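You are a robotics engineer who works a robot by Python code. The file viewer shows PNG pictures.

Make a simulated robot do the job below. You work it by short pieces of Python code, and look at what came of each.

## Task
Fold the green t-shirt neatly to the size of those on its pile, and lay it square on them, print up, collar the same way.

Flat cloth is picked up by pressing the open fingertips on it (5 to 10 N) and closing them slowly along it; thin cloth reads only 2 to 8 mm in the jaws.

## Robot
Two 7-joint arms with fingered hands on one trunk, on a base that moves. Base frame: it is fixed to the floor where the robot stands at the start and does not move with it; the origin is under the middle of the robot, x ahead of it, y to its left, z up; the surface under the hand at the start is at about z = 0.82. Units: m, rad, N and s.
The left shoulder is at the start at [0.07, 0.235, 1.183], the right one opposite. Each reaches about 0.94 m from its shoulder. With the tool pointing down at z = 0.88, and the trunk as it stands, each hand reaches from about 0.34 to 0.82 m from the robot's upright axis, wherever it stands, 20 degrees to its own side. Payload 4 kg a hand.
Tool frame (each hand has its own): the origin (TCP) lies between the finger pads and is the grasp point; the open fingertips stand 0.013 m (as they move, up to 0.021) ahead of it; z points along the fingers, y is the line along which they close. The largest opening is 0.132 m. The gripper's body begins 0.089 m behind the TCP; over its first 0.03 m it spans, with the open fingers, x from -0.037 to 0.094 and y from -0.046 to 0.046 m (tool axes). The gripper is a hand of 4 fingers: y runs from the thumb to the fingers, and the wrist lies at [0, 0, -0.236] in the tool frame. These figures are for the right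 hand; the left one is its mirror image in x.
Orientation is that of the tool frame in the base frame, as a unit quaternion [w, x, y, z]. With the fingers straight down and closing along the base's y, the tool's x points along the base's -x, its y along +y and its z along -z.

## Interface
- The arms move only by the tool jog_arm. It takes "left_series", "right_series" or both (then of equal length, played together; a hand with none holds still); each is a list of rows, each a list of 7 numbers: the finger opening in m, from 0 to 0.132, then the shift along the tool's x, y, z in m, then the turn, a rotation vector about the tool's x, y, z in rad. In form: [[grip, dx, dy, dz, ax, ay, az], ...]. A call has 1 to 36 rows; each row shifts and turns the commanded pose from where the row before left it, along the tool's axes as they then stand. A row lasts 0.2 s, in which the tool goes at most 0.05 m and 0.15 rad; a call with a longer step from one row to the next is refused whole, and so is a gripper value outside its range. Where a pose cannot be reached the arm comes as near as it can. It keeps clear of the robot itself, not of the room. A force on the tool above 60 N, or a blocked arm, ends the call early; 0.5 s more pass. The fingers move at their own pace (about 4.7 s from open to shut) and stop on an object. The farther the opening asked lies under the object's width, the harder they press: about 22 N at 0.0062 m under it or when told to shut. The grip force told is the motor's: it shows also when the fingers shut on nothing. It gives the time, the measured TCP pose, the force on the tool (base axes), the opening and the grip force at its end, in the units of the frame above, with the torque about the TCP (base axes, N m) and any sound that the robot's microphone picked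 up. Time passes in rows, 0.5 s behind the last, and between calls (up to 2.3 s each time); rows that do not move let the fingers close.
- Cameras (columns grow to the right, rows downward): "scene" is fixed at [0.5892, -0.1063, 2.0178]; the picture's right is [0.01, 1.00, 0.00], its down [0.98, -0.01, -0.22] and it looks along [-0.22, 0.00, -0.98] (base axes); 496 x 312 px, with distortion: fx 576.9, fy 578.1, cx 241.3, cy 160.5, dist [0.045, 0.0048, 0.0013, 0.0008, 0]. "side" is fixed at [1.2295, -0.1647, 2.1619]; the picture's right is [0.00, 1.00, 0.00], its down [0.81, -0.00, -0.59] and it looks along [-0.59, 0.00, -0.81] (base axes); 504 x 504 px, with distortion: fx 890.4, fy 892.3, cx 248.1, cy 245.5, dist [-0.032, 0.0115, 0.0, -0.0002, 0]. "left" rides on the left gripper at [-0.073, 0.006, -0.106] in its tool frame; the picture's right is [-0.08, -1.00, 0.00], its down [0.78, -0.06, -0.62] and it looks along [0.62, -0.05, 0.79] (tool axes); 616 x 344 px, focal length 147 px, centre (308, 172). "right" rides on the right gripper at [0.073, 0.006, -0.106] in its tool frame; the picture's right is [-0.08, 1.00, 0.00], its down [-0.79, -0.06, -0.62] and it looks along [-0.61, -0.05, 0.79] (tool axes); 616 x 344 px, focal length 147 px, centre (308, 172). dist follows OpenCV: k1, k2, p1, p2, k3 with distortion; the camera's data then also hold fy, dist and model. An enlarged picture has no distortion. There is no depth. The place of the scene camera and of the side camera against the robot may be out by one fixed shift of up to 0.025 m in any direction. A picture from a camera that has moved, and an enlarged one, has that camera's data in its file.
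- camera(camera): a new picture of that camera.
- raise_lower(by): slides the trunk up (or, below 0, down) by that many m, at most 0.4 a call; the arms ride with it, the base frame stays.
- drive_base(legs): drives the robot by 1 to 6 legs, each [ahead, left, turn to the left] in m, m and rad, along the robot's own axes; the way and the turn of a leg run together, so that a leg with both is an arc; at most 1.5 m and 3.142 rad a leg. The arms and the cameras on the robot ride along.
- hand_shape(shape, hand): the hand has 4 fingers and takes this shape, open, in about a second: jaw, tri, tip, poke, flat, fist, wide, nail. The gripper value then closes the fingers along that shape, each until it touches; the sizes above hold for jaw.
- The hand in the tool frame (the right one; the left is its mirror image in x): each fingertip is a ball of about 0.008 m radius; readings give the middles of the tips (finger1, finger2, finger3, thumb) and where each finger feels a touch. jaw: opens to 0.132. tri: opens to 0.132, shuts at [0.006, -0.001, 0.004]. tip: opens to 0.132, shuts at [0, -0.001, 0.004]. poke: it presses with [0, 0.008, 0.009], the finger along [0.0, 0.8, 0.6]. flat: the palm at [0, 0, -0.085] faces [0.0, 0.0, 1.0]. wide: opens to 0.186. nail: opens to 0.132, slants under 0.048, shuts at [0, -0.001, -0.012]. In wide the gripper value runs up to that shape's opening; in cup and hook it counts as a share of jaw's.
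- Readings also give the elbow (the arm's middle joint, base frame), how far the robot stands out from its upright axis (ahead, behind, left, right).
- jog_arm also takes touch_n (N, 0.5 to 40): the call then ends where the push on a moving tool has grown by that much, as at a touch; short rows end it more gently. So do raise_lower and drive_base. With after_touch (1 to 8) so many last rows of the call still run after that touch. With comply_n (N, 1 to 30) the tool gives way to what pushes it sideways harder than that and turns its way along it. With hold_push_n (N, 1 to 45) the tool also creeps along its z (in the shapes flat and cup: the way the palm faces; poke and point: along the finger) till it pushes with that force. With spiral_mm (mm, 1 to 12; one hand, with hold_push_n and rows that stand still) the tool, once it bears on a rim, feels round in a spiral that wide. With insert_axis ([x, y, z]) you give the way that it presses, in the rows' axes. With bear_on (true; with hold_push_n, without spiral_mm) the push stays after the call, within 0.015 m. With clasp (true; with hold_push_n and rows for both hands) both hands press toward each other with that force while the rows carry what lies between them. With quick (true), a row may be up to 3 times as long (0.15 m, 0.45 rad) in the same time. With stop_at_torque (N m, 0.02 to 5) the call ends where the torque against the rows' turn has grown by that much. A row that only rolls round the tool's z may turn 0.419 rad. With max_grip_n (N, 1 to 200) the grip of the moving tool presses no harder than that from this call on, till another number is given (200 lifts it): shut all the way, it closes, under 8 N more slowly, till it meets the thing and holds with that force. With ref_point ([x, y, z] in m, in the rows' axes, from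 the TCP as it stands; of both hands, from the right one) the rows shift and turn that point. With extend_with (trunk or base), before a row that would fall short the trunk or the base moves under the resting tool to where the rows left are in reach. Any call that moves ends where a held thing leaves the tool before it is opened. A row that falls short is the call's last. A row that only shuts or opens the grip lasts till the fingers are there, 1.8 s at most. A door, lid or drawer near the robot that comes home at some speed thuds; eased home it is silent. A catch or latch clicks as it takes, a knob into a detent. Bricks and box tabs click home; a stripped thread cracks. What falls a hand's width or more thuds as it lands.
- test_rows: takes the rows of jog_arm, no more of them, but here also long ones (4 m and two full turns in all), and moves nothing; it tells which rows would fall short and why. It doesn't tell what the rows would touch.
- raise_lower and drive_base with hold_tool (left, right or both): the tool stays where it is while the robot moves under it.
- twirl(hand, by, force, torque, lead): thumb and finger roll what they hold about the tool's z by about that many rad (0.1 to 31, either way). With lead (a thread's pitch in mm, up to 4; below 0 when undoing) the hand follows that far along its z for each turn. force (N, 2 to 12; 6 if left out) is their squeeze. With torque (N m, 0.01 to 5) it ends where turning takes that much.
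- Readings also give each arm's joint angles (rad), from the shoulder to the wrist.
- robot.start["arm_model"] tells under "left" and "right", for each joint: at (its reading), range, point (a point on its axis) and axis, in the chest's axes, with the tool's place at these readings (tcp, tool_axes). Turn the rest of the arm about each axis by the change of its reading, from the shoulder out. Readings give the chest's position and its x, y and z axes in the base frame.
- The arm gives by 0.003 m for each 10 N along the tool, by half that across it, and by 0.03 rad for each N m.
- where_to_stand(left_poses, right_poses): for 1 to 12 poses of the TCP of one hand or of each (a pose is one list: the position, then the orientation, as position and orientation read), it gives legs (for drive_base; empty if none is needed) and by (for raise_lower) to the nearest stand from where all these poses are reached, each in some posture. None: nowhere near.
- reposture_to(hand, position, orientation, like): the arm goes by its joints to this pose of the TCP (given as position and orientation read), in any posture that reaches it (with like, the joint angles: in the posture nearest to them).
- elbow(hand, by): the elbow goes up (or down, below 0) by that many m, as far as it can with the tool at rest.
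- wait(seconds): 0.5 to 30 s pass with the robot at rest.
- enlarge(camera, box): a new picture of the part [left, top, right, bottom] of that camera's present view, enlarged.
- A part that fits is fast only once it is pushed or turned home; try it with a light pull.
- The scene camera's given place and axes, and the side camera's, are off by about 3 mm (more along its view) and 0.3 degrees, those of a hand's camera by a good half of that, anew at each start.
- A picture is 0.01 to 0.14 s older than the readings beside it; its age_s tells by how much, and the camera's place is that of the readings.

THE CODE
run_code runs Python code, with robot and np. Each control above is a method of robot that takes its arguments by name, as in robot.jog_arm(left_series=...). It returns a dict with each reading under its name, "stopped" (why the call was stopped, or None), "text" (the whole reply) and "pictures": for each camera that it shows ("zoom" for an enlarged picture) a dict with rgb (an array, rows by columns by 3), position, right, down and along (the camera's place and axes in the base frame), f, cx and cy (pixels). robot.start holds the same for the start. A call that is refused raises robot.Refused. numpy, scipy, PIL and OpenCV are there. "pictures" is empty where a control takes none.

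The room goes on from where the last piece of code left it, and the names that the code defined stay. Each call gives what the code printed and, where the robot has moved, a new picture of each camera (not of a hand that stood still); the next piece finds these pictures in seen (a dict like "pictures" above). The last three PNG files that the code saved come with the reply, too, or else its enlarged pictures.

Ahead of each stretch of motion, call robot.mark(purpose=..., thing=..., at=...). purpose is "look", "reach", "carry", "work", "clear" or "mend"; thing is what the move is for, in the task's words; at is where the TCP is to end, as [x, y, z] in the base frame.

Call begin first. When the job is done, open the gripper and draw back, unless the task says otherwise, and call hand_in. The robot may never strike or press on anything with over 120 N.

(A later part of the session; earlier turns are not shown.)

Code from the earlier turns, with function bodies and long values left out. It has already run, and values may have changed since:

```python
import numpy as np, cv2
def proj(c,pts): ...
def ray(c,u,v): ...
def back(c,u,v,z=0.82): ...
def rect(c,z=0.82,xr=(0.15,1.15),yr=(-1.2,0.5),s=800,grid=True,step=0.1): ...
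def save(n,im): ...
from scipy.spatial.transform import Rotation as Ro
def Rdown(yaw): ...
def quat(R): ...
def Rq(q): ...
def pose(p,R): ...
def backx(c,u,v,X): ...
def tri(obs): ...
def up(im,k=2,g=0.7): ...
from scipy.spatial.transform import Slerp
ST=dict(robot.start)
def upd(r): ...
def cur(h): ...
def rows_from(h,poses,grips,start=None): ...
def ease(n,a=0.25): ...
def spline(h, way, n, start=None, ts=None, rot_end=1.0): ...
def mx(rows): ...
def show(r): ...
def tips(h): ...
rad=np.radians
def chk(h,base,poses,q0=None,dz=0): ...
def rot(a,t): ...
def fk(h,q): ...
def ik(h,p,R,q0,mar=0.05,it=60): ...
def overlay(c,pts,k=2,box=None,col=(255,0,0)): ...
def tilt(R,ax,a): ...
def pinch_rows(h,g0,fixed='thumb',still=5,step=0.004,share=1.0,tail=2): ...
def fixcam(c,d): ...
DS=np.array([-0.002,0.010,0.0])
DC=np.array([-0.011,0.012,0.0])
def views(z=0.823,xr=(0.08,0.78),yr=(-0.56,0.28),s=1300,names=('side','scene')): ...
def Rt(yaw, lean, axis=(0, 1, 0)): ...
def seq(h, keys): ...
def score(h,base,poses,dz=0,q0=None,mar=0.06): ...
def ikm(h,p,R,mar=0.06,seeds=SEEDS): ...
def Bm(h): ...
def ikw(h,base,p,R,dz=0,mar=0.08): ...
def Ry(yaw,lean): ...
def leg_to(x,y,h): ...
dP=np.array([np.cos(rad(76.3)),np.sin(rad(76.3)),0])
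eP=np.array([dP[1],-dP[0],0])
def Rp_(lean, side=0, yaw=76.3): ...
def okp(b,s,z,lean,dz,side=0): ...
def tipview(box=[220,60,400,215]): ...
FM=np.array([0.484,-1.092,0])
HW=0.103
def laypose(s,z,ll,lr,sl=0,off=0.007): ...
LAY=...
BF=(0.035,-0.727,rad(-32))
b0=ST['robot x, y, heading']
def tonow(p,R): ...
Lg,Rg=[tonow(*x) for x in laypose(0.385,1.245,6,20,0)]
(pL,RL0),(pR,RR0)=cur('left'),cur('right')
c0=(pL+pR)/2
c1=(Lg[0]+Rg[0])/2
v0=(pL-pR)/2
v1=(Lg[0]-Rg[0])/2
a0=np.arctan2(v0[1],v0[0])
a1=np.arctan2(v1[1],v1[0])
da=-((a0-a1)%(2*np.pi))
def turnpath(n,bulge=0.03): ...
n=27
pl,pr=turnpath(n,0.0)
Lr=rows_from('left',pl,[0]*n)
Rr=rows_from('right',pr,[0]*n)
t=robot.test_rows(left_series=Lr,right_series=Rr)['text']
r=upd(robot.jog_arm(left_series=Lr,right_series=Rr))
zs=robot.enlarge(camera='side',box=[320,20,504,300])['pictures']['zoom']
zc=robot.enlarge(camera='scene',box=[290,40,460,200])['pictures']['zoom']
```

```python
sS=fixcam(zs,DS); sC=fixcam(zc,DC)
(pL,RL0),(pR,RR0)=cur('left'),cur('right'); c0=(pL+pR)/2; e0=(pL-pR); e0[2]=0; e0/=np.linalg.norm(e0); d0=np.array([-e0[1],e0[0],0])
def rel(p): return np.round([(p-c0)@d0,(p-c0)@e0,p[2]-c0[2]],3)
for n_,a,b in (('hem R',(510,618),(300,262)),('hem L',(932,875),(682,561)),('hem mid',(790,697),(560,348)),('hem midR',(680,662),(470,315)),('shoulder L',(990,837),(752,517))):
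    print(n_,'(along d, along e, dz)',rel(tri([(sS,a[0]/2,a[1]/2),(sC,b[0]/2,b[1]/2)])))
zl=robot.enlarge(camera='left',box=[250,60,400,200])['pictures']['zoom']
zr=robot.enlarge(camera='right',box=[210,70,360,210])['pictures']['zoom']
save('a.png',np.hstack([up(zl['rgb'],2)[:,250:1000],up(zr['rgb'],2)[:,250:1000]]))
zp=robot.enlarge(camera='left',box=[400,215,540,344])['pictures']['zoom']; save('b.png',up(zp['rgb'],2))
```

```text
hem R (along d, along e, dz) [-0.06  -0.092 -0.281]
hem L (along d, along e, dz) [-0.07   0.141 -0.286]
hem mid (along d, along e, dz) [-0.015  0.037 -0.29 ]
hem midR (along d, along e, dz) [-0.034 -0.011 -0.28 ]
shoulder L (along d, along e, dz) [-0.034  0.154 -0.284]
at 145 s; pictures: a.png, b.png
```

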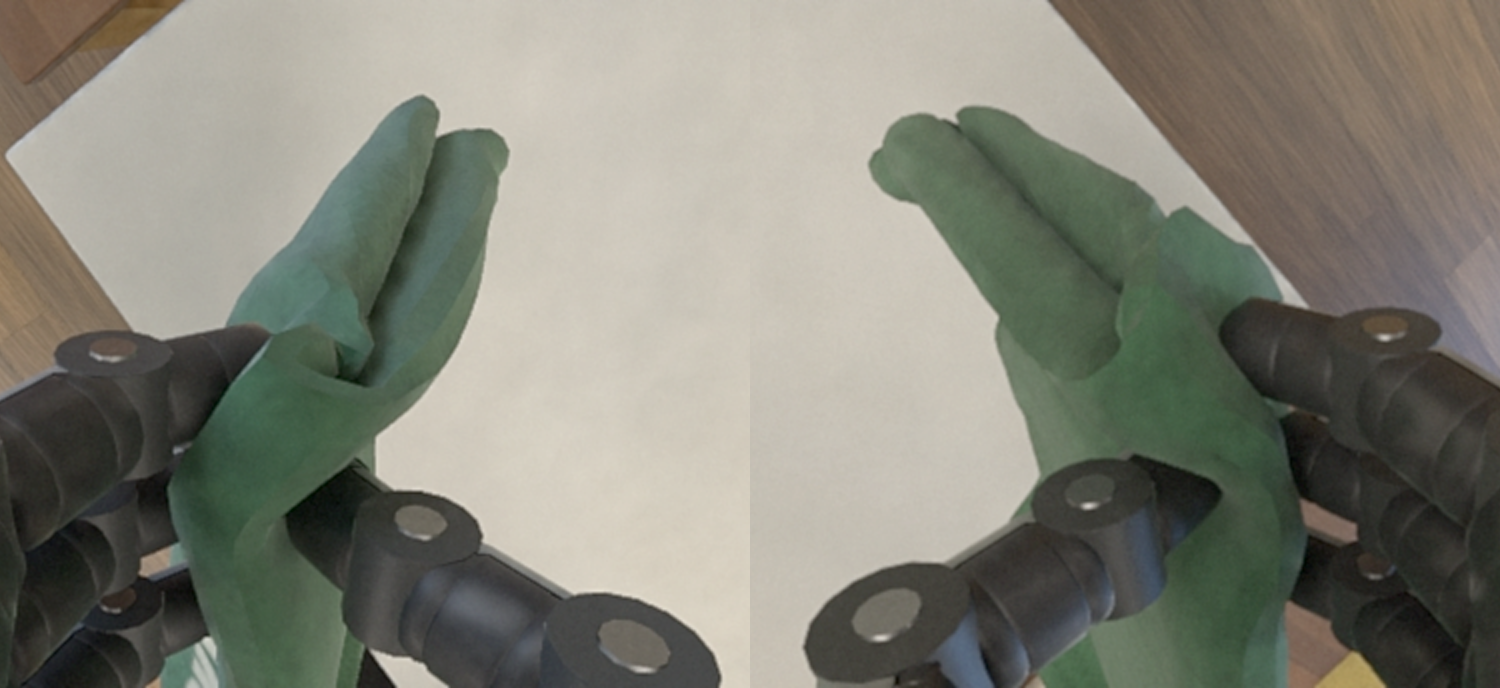

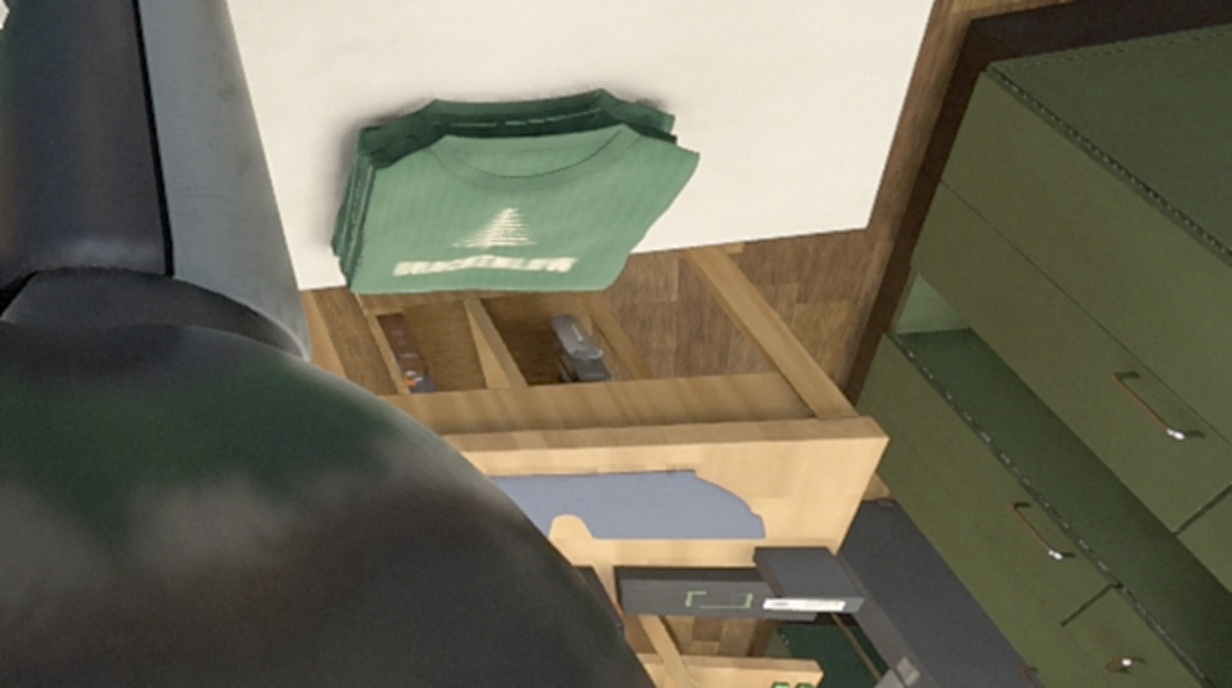

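```python
n=5
pl=spline('left',[(pL-e0*0.003+[0,0,-0.05],RL0)],n); pr=spline('right',[(pR+e0*0.003+[0,0,-0.05],RR0)],n)
r=upd(robot.jog_arm(left_series=rows_from('left',pl,[0]*n),right_series=rows_from('right',pr,[0]*n))); show(r)
if r['stopped'] is None:
    lg=leg_to(0.042,-0.698,rad(-32)); print(lg)
    r=upd(robot.drive_base(legs=[lg])); show(r)
def se(p): return np.round([(np.array(p)-FM)@dP,(np.array(p)-FM)@eP,p[2]],3)
print(se(cur('left')[0]),se(cur('right')[0]))
zl=robot.enlarge(camera='left',box=[230,20,530,260])['pictures']['zoom']
zr=robot.enlarge(camera='right',box=[80,20,380,260])['pictures']['zoom']
save('a.png',up(zl['rgb'],2)); save('b.png',up(zr['rgb'],2))
```

```text
t 149.5 stopped None
left [0.3108, 0.2453, 1.1927] yaw 143.0 z [-0.079  0.068 -0.995] F [-0.1, -0.4, -1.1] w 0.0101 g 22.4 q [2.388, 0.585, -2.48, 1.676, -1.234, 0.565, -1.96]
right [0.1904, 0.0884, 1.1963] yaw 142.8 z [-0.275  0.204 -0.939] F [0.8, 0.3, -0.4] w 0.0082 g 21.6 q [1.946, -0.229, -1.576, 1.513, -1.122, 0.393, 1.578]
base [0.0414, -0.3385, 0.605] chest [0.0455, -0.3333, 1.3739]
[-0.008212266466674343, -0.38052014828533903, -1.1635053606381853]
t 153.5 stopped None
left [0.6857, -0.7086, 1.1923] yaw 76.9 z [ 0.028  0.099 -0.995] F [-1.3, 0.4, -1.1] w 0.0088 g 21.5 q [2.386, 0.585, -2.48, 1.674, -1.234, 0.565, -1.96]
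right [0.4938, -0.662, 1.1963] yaw 76.5 z [ 0.075  0.336 -0.939] F [0.7, -0.7, -0.5] w 0.0076 g 22.2 q [1.946, -0.227, -1.576, 1.511, -1.122, 0.394, 1.576]
base [0.0446, -0.6956, -0.553] chest [0.0497, -0.6995, 1.374]
[0.42  0.105 1.192] [ 0.42  -0.092  1.196]
at 154 s; pictures: scene, right, left, side, a.png, b.png
```

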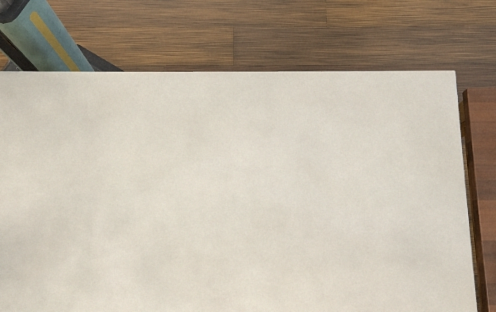

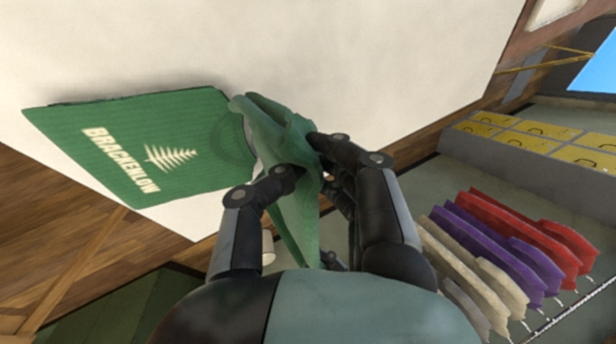

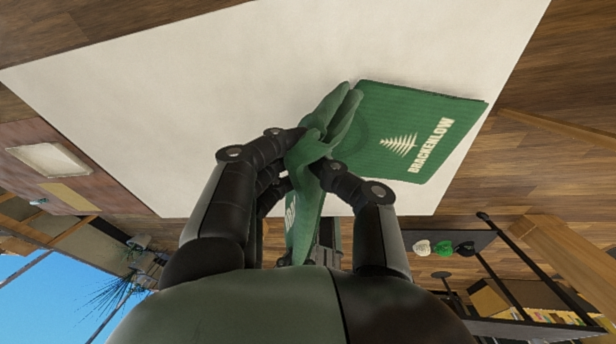

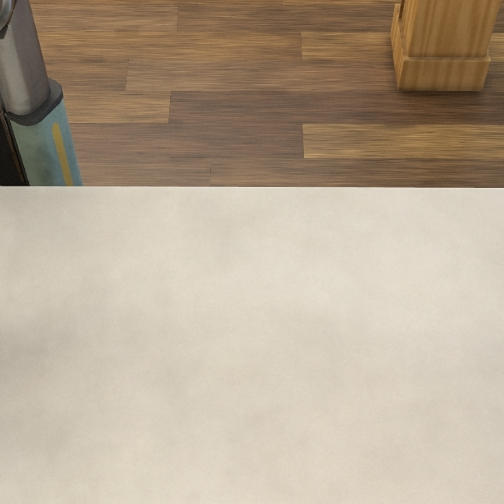

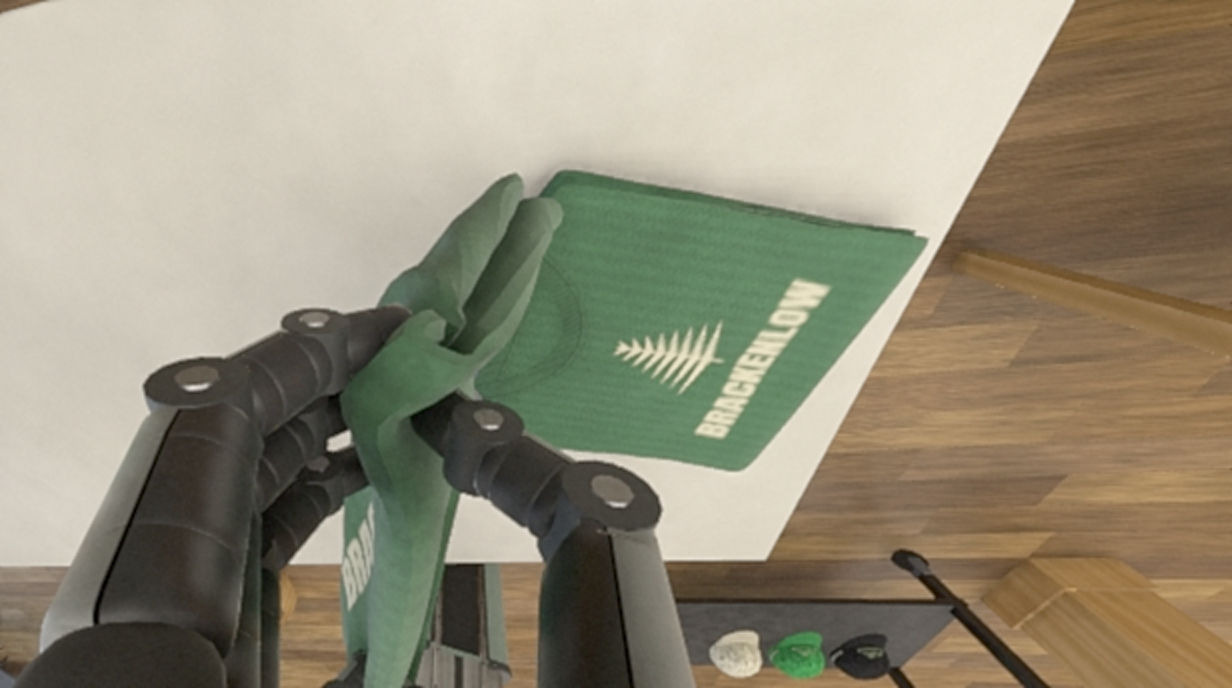

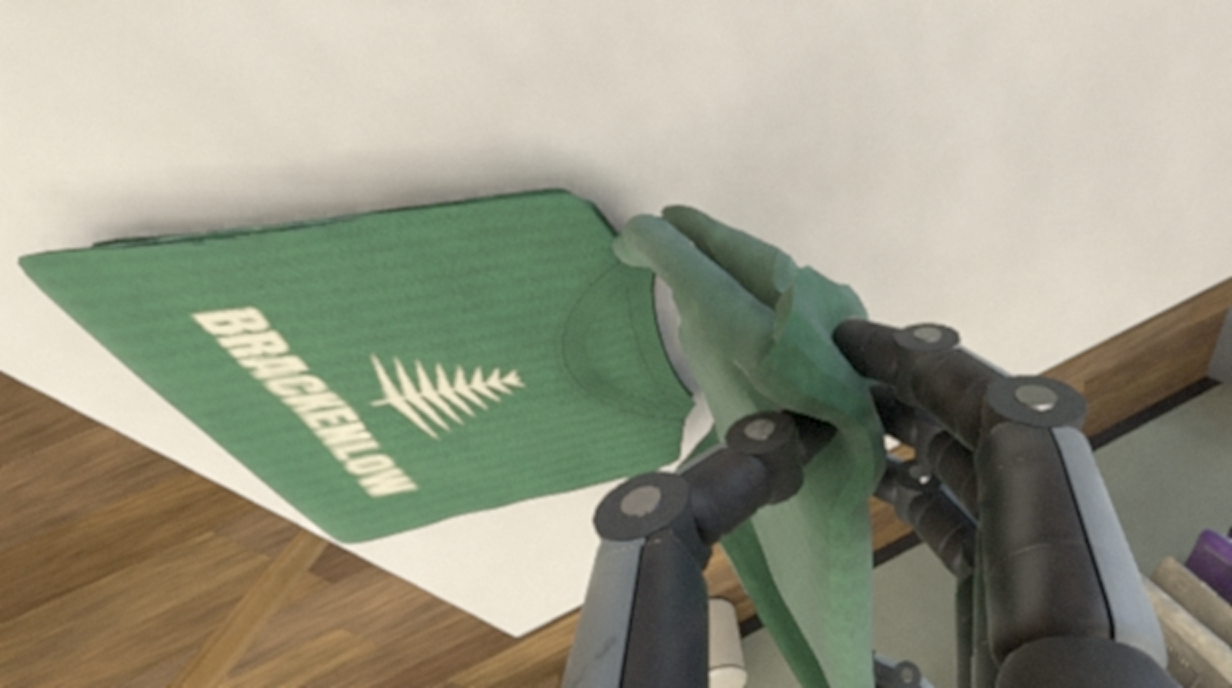

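```python
for n_,a,b in (('tree top',(614,352),(525,378)),('trunk',(724,361),(371,403)),('far fold',(928,238),(345,543)),('near fold',(740,471),(19,260)),('far shoulder',(566,175),(680,455)),('B top',(697,433),(258,308)),('W end',(832,287),(371,497))):
    print(n_,se(tri([(zl,a[0]/2,a[1]/2),(zr,b[0]/2,b[1]/2)])))
def rectP(c,z=0.875,sr=(-0.08,0.48),er=(-0.22,0.22),k=1600):
    ss=np.arange(sr[0],sr[1],1/k); es=np.arange(er[0],er[1],1/k); S_,E_=np.meshgrid(ss,es)
    pts=FM+S_[...,None]*dP+E_[...,None]*eP+[0,0,z]
    uv=np.nan_to_num(proj(c,pts),nan=-100).astype(np.float32)
    im=cv2.remap(np.ascontiguousarray(c['rgb']),uv[...,0],uv[...,1],cv2.INTER_CUBIC).copy()
    for s in np.arange(-0.05,sr[1],0.05):
        q=int(round((s-sr[0])*k)); im[::4,q]=(255,0,0); cv2.putText(im,'%.2f'%s,(q+2,12),0,0.4,(255,255,0),1)
    for e in np.arange(-0.2,er[1],0.05):
        q=int(round((e-er[0])*k)); im[q,::4]=(255,0,0); cv2.putText(im,'%.2f'%e,(2,q-2),0,0.4,(255,255,0),1)
    return im
save('a.png',np.hstack([rectP(zl),rectP(zr)]))
ZL0,ZR0=zl,zr
```

```text
tree top [0.231 0.002 0.89 ]
trunk [0.112 0.001 0.877]
far fold [0.012 0.131 0.879]
near fold [ 0.027 -0.13   0.886]
far shoulder [0.322 0.145 0.865]
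B top [ 0.102 -0.085  0.884]
W end [0.063 0.085 0.883]
at 154 s; pictures: a.png
```

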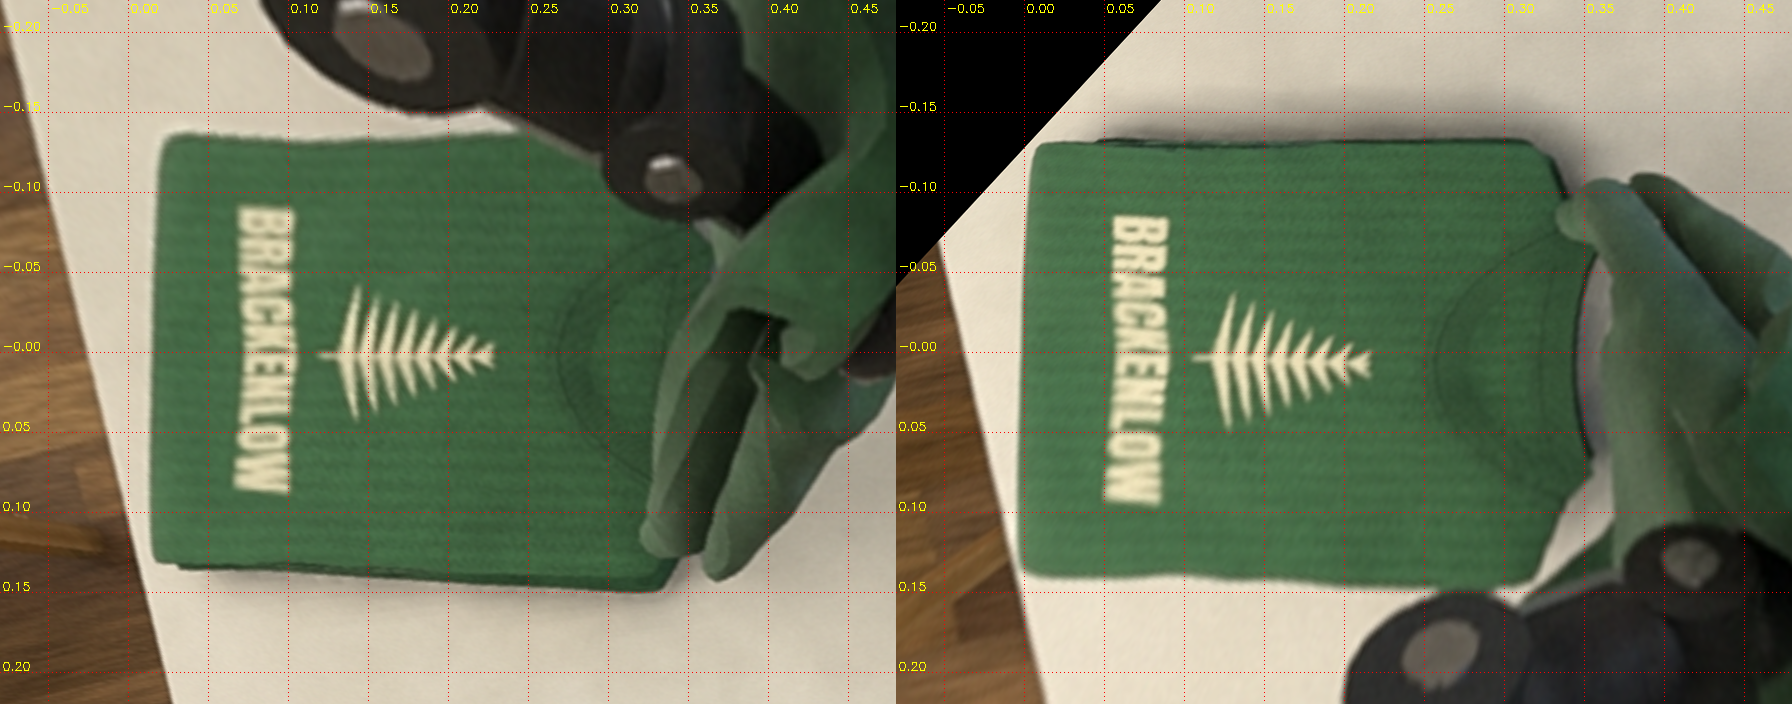

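```python
HW=0.1015
def lay(keys,n):
    L=[];R_=[]
    for k in keys:
        a,b=laypose(*k); L.append(a); R_.append(b)
    pts=np.array([cur('right')[0]]+[b[0] for b in R_]); d=np.r_[0,np.cumsum(np.linalg.norm(np.diff(pts,axis=0),axis=1))]
    return spline('left',L,n,ts=d/d[-1]),spline('right',R_,n,ts=d/d[-1])
K1=[(0.408,1.172,6,20,0,0.004),(0.36,1.155,6,19,1,0.0),(0.28,1.105,5,17,4,-0.002),(0.2,1.045,4,15,9,-0.002)]
K2=[(0.13,0.988,2,13,14,-0.002),(0.07,0.94,0,12,18,-0.002),(0.037,0.92,-2,12,20,-0.002)]
n=20; pl,pr=lay(K1+K2,34)
print(robot.test_rows(left_series=rows_from('left',pl,[0]*34),right_series=rows_from('right',pr,[0]*34))['text'][:400])
pl,pr=lay(K1,n); Lr=rows_from('left',pl,[0]*n); Rr=rows_from('right',pr,[0]*n); print(mx(Lr),mx(Rr))
robot.mark(purpose='carry',thing='folded green t-shirt, lay it on its pile',at=[0.394,-1.032,0.92])
r=upd(robot.jog_arm(left_series=Lr,right_series=Rr)); show(r)
zl=robot.enlarge(camera='left',box=[120,20,500,260])['pictures']['zoom']
zr=robot.enlarge(camera='right',box=[110,20,490,260])['pictures']['zoom']
save('a.png',up(zl['rgb'],2)); save('b.png',up(zr['rgb'],2)); save('c.png',np.hstack([rectP(zl,0.885),rectP(zr,0.885)]))
```

```text
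every row is in reach
left fingertips at the last pose, as now bent (base frame): [[0.614, -1.078, 0.921], [0.596, -1.065, 0.909], [0.573, -1.066, 0.904], [0.589, -1.088, 0.915]]
right fingertips at the last pose, as now bent (base frame): [[0.372, -1.018, 0.918], [0.396, -1.016, 0.917], [0.417, -1.029, 0.918], [0.391, -1.039, 0.918]]
(np.float64(0.0196), np.float64(0.016)) (np.float64(0.0196), np.float64(0.007))
t 160.4 stopped None
left [0.628, -0.9212, 1.0404] yaw 76.3 z [ 0.167  0.032 -0.986] F [-2.7, 0.5, -0.5] w 0.0086 g 22.0 q [1.902, 0.201, -2.206, 1.468, -1.107, 0.218, -1.59]
right [0.4309, -0.8742, 1.0456] yaw 76.6 z [ 0.062  0.254 -0.965] F [2.2, -0.7, -0.3] w 0.0076 g 22.0 q [1.73, 0.272, -1.838, 1.911, -1.051, 0.131, 1.337]
base [0.0446, -0.6956, -0.553] chest [0.0495, -0.7009, 1.3748]
at 160 s; pictures: scene, right, left, side, a.png, b.png, c.png
```

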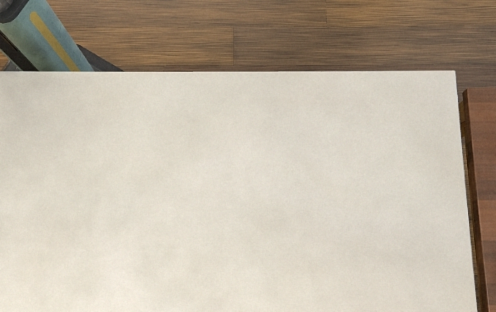

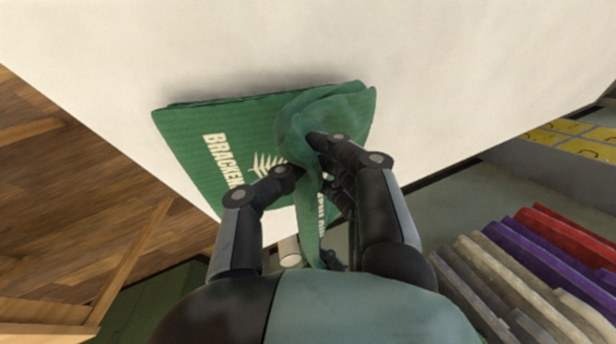

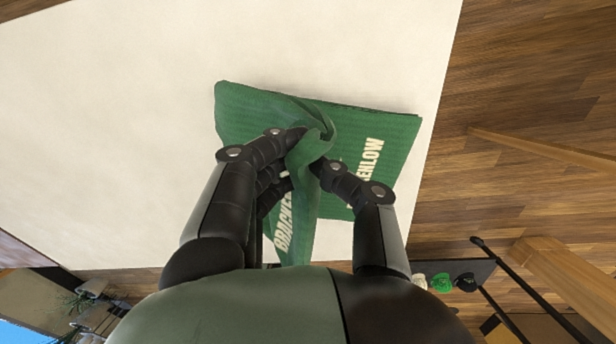

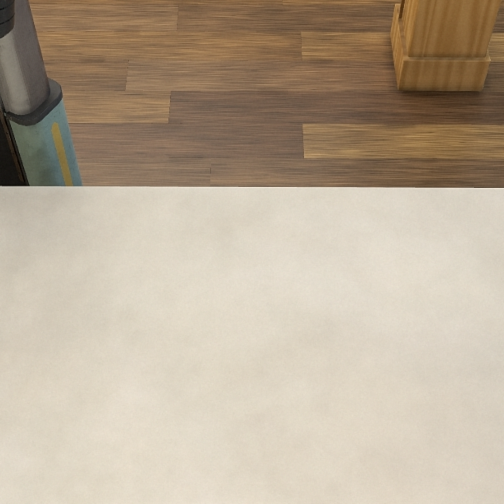

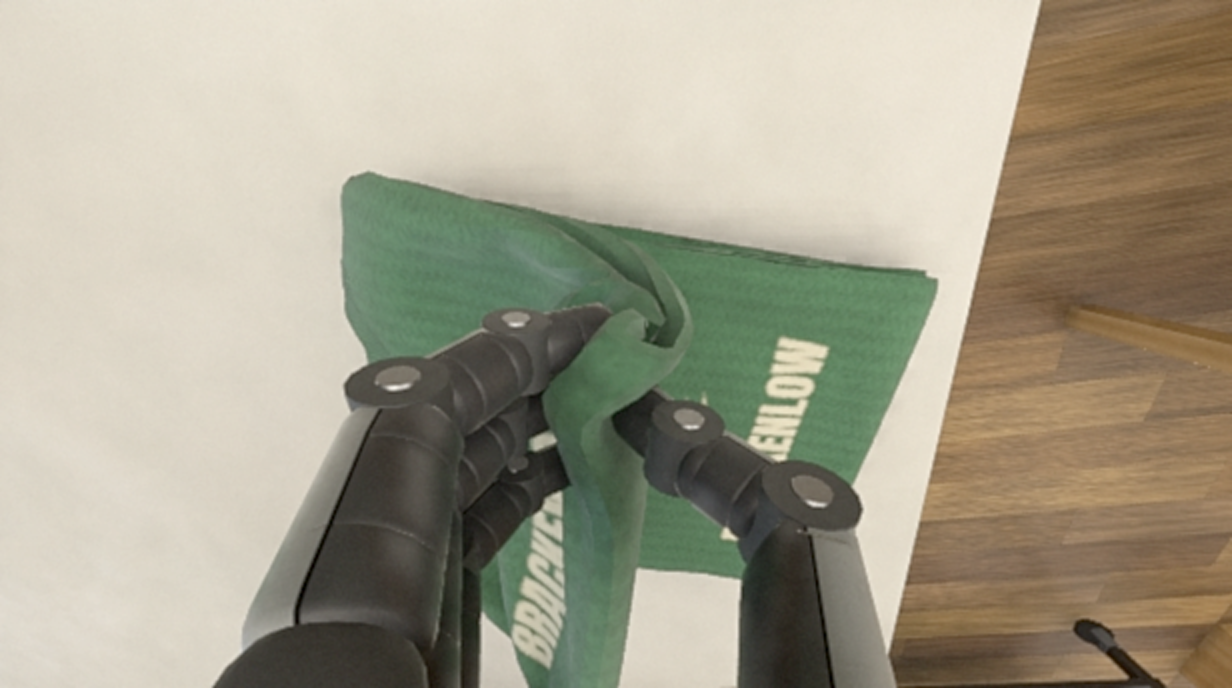

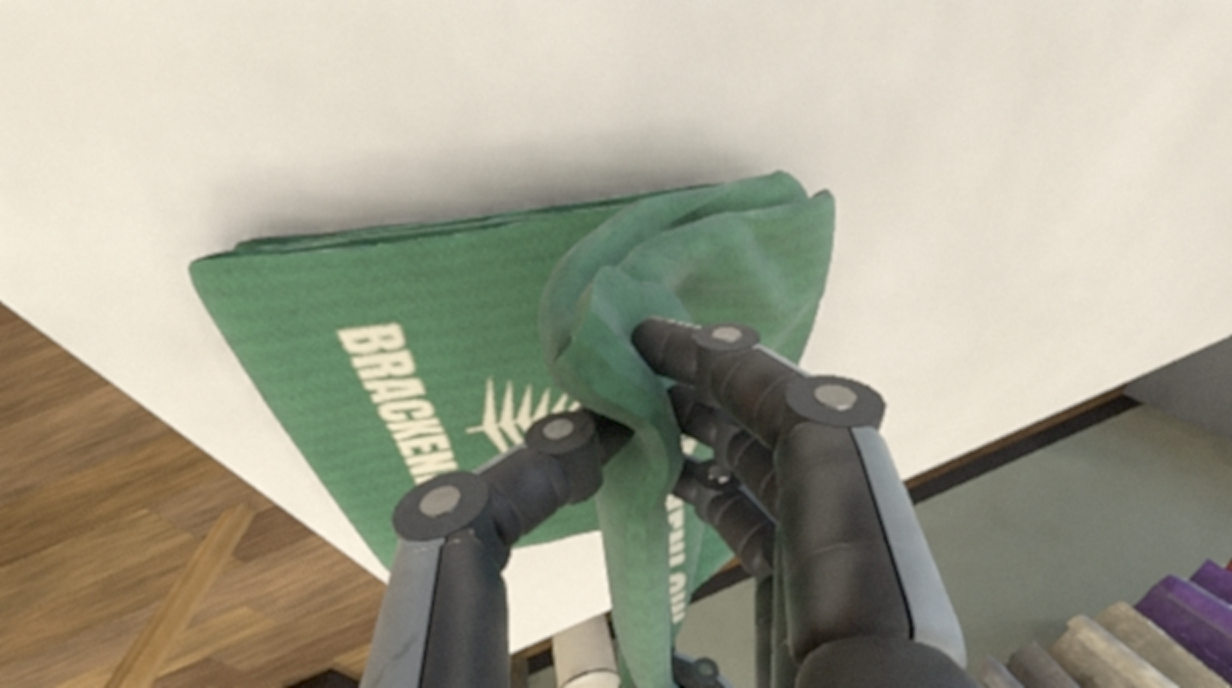

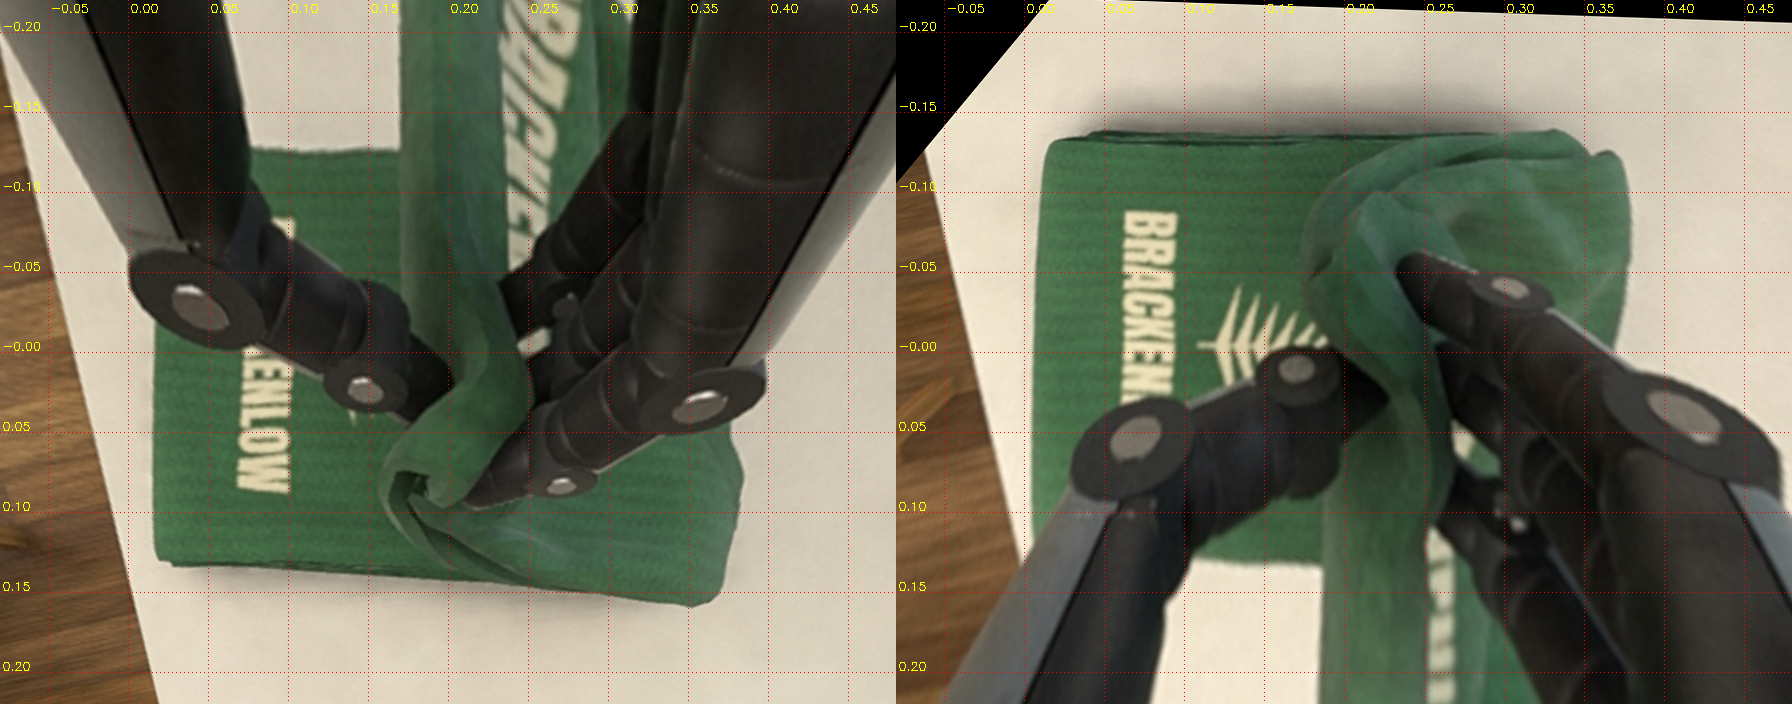

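```python
HW=0.0995
K2=[(0.13,0.995,2,13,13,-0.003),(0.075,0.95,0,12,17,-0.003),(0.045,0.928,-1,12,19,-0.003)]
n=15; pl,pr=lay(K2,n); Lr=rows_from('left',pl,[0]*n); Rr=rows_from('right',pr,[0]*n); print(mx(Lr),mx(Rr))
r=upd(robot.jog_arm(left_series=Lr,right_series=Rr)); show(r)
zl=robot.enlarge(camera='left',box=[20,10,420,290])['pictures']['zoom']
zr=robot.enlarge(camera='right',box=[200,10,600,290])['pictures']['zoom']
save('a.png',up(zl['rgb'],2)); save('b.png',up(zr['rgb'],2)); save('c.png',np.hstack([rectP(zl,0.895),rectP(zr,0.895)]))
```

```text
(np.float64(0.0172), np.float64(0.019)) (np.float64(0.0172), np.float64(0.008))
t 164.7 stopped None
left [0.5881, -1.0725, 0.9233] yaw 76.2 z [ 0.313 -0.091 -0.945] F [-2.3, 0.8, -0.3] w 0.0086 g 21.8 q [1.531, -0.183, -2.143, 0.935, -1.042, -0.044, -1.62]
right [0.3941, -1.0245, 0.9283] yaw 76.3 z [ 0.053  0.204 -0.978] F [2.2, -0.3, 0.2] w 0.0076 g 22.3 q [1.611, 0.525, -2.079, 1.813, -0.916, 0.04, 0.944]
base [0.0446, -0.6955, -0.553] chest [0.0487, -0.702, 1.373]
at 165 s; pictures: scene, right, left, side, a.png, b.png, c.png
```

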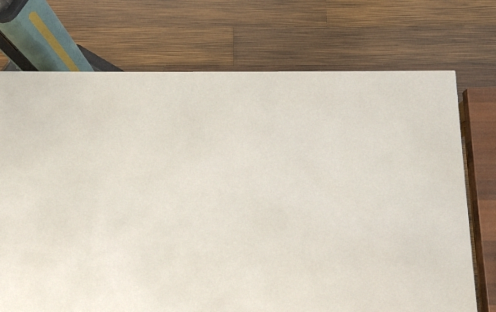

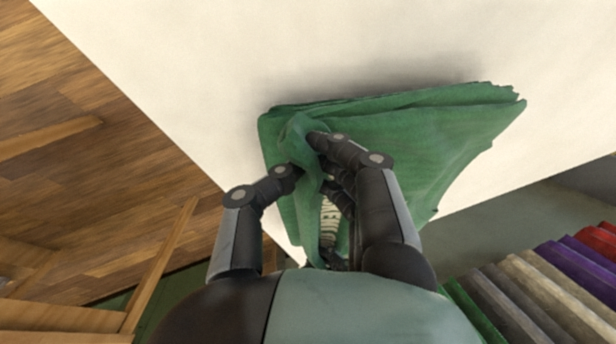

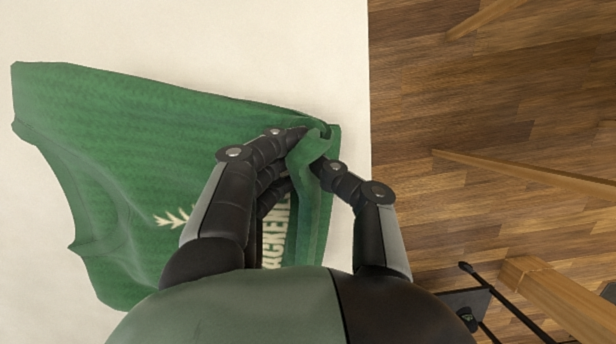

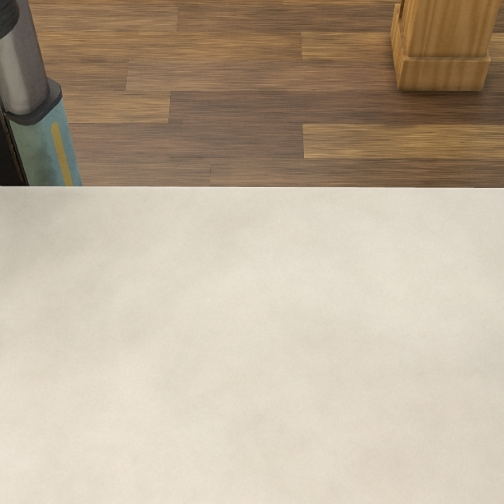

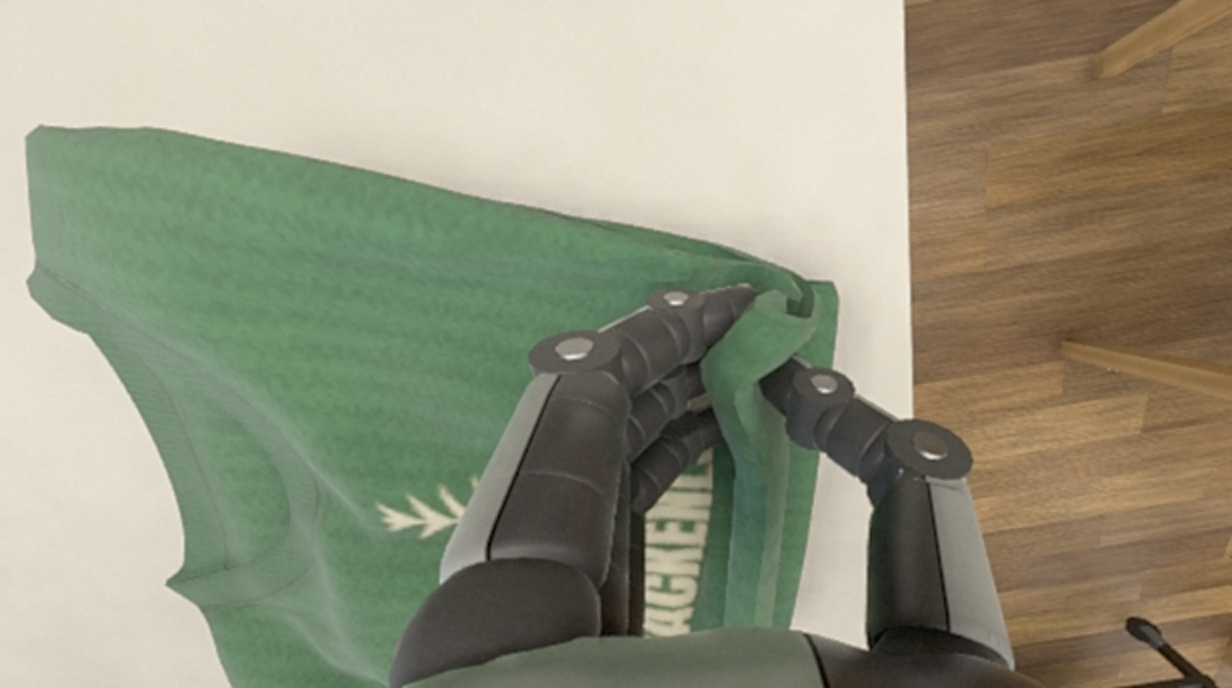

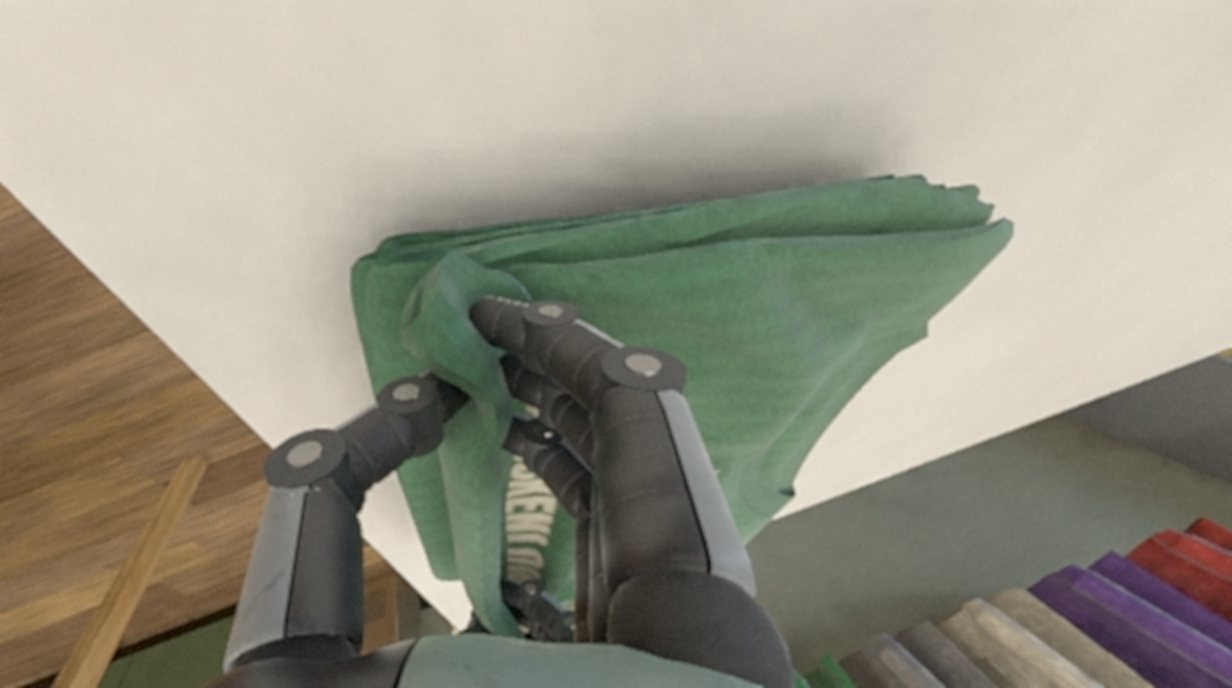

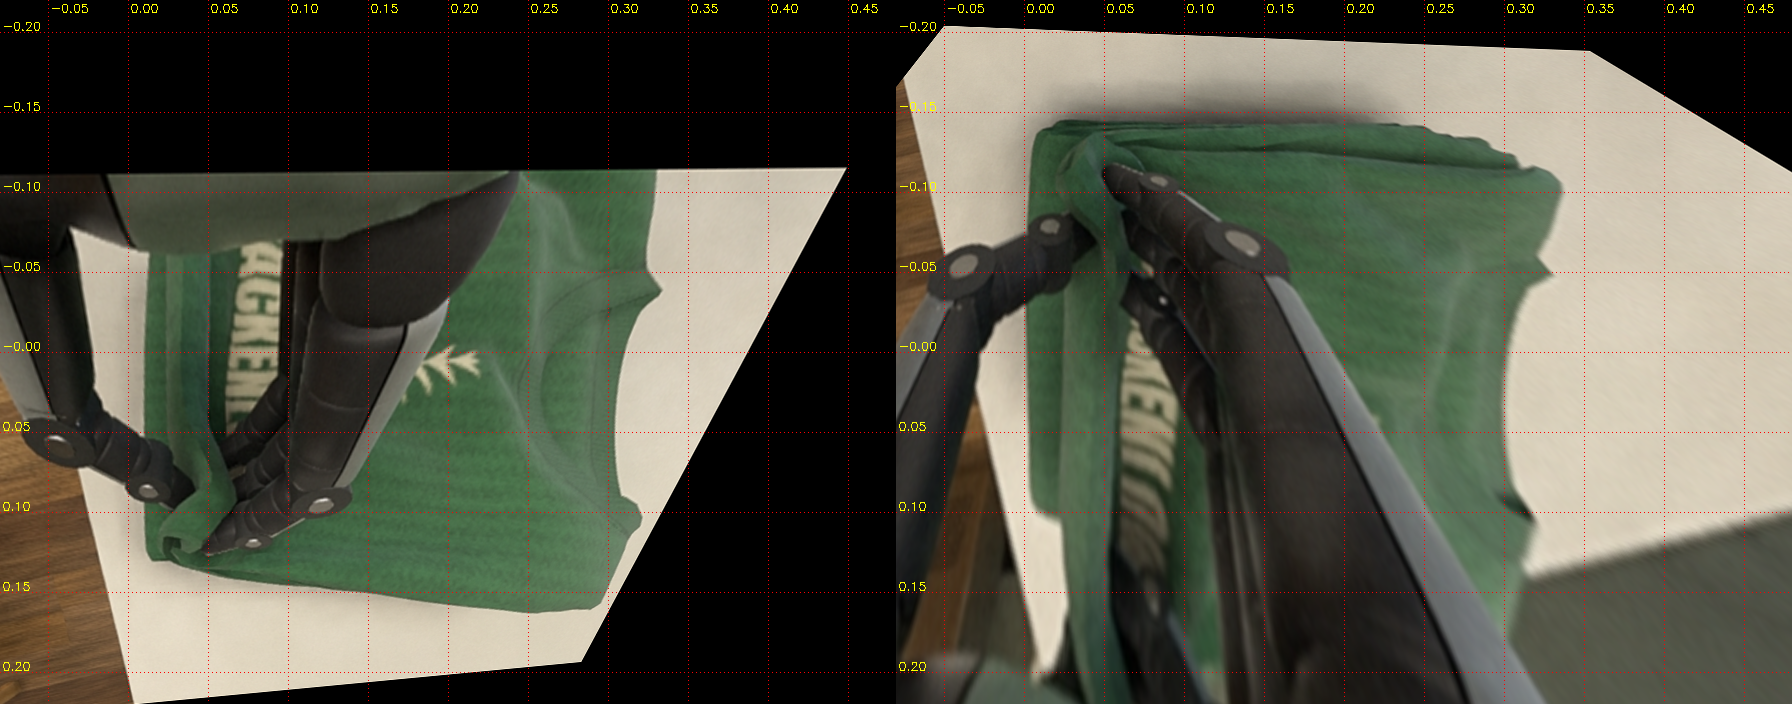

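```python
zl2=robot.enlarge(camera='left',box=[0,40,220,320])['pictures']['zoom']
zr2=robot.enlarge(camera='right',box=[400,60,560,250])['pictures']['zoom']
save('a.png',up(zl2['rgb'],3)[:,400:1450]); save('b.png',up(zr2['rgb'],3)[:,400:1450])
for n_,a,b in (('near tip',(168,584),(927,335)),('far tip',(30,292),(795,492))):
    print(n_,se(tri([(zl,a[0]/2,a[1]/2),(zr,b[0]/2,b[1]/2)])))
for z in (0.875,0.885,0.895,0.905):
    print(z,'far shoulder',se(back(zl,35/2,128/2,z)),'near shoulder',se(back(zr,1012/2,222/2,z)),'tree',se(back(zl,378/2,507/2,z)))
```

```text
near tip [ 0.341 -0.044  0.89 ]
far tip [0.322 0.104 0.894]
0.875 far shoulder [0.322 0.163 0.875] near shoulder [ 0.372 -0.104  0.875] tree [ 0.241 -0.003  0.875]
0.885 far shoulder [0.306 0.161 0.885] near shoulder [ 0.35  -0.108  0.885] tree [0.23  0.005 0.885]
0.895 far shoulder [0.291 0.159 0.895] near shoulder [ 0.328 -0.113  0.895] tree [0.219 0.012 0.895]
0.905 far shoulder [0.275 0.158 0.905] near shoulder [ 0.306 -0.118  0.905] tree [0.208 0.02  0.905]
at 167 s; pictures: a.png, b.png
```

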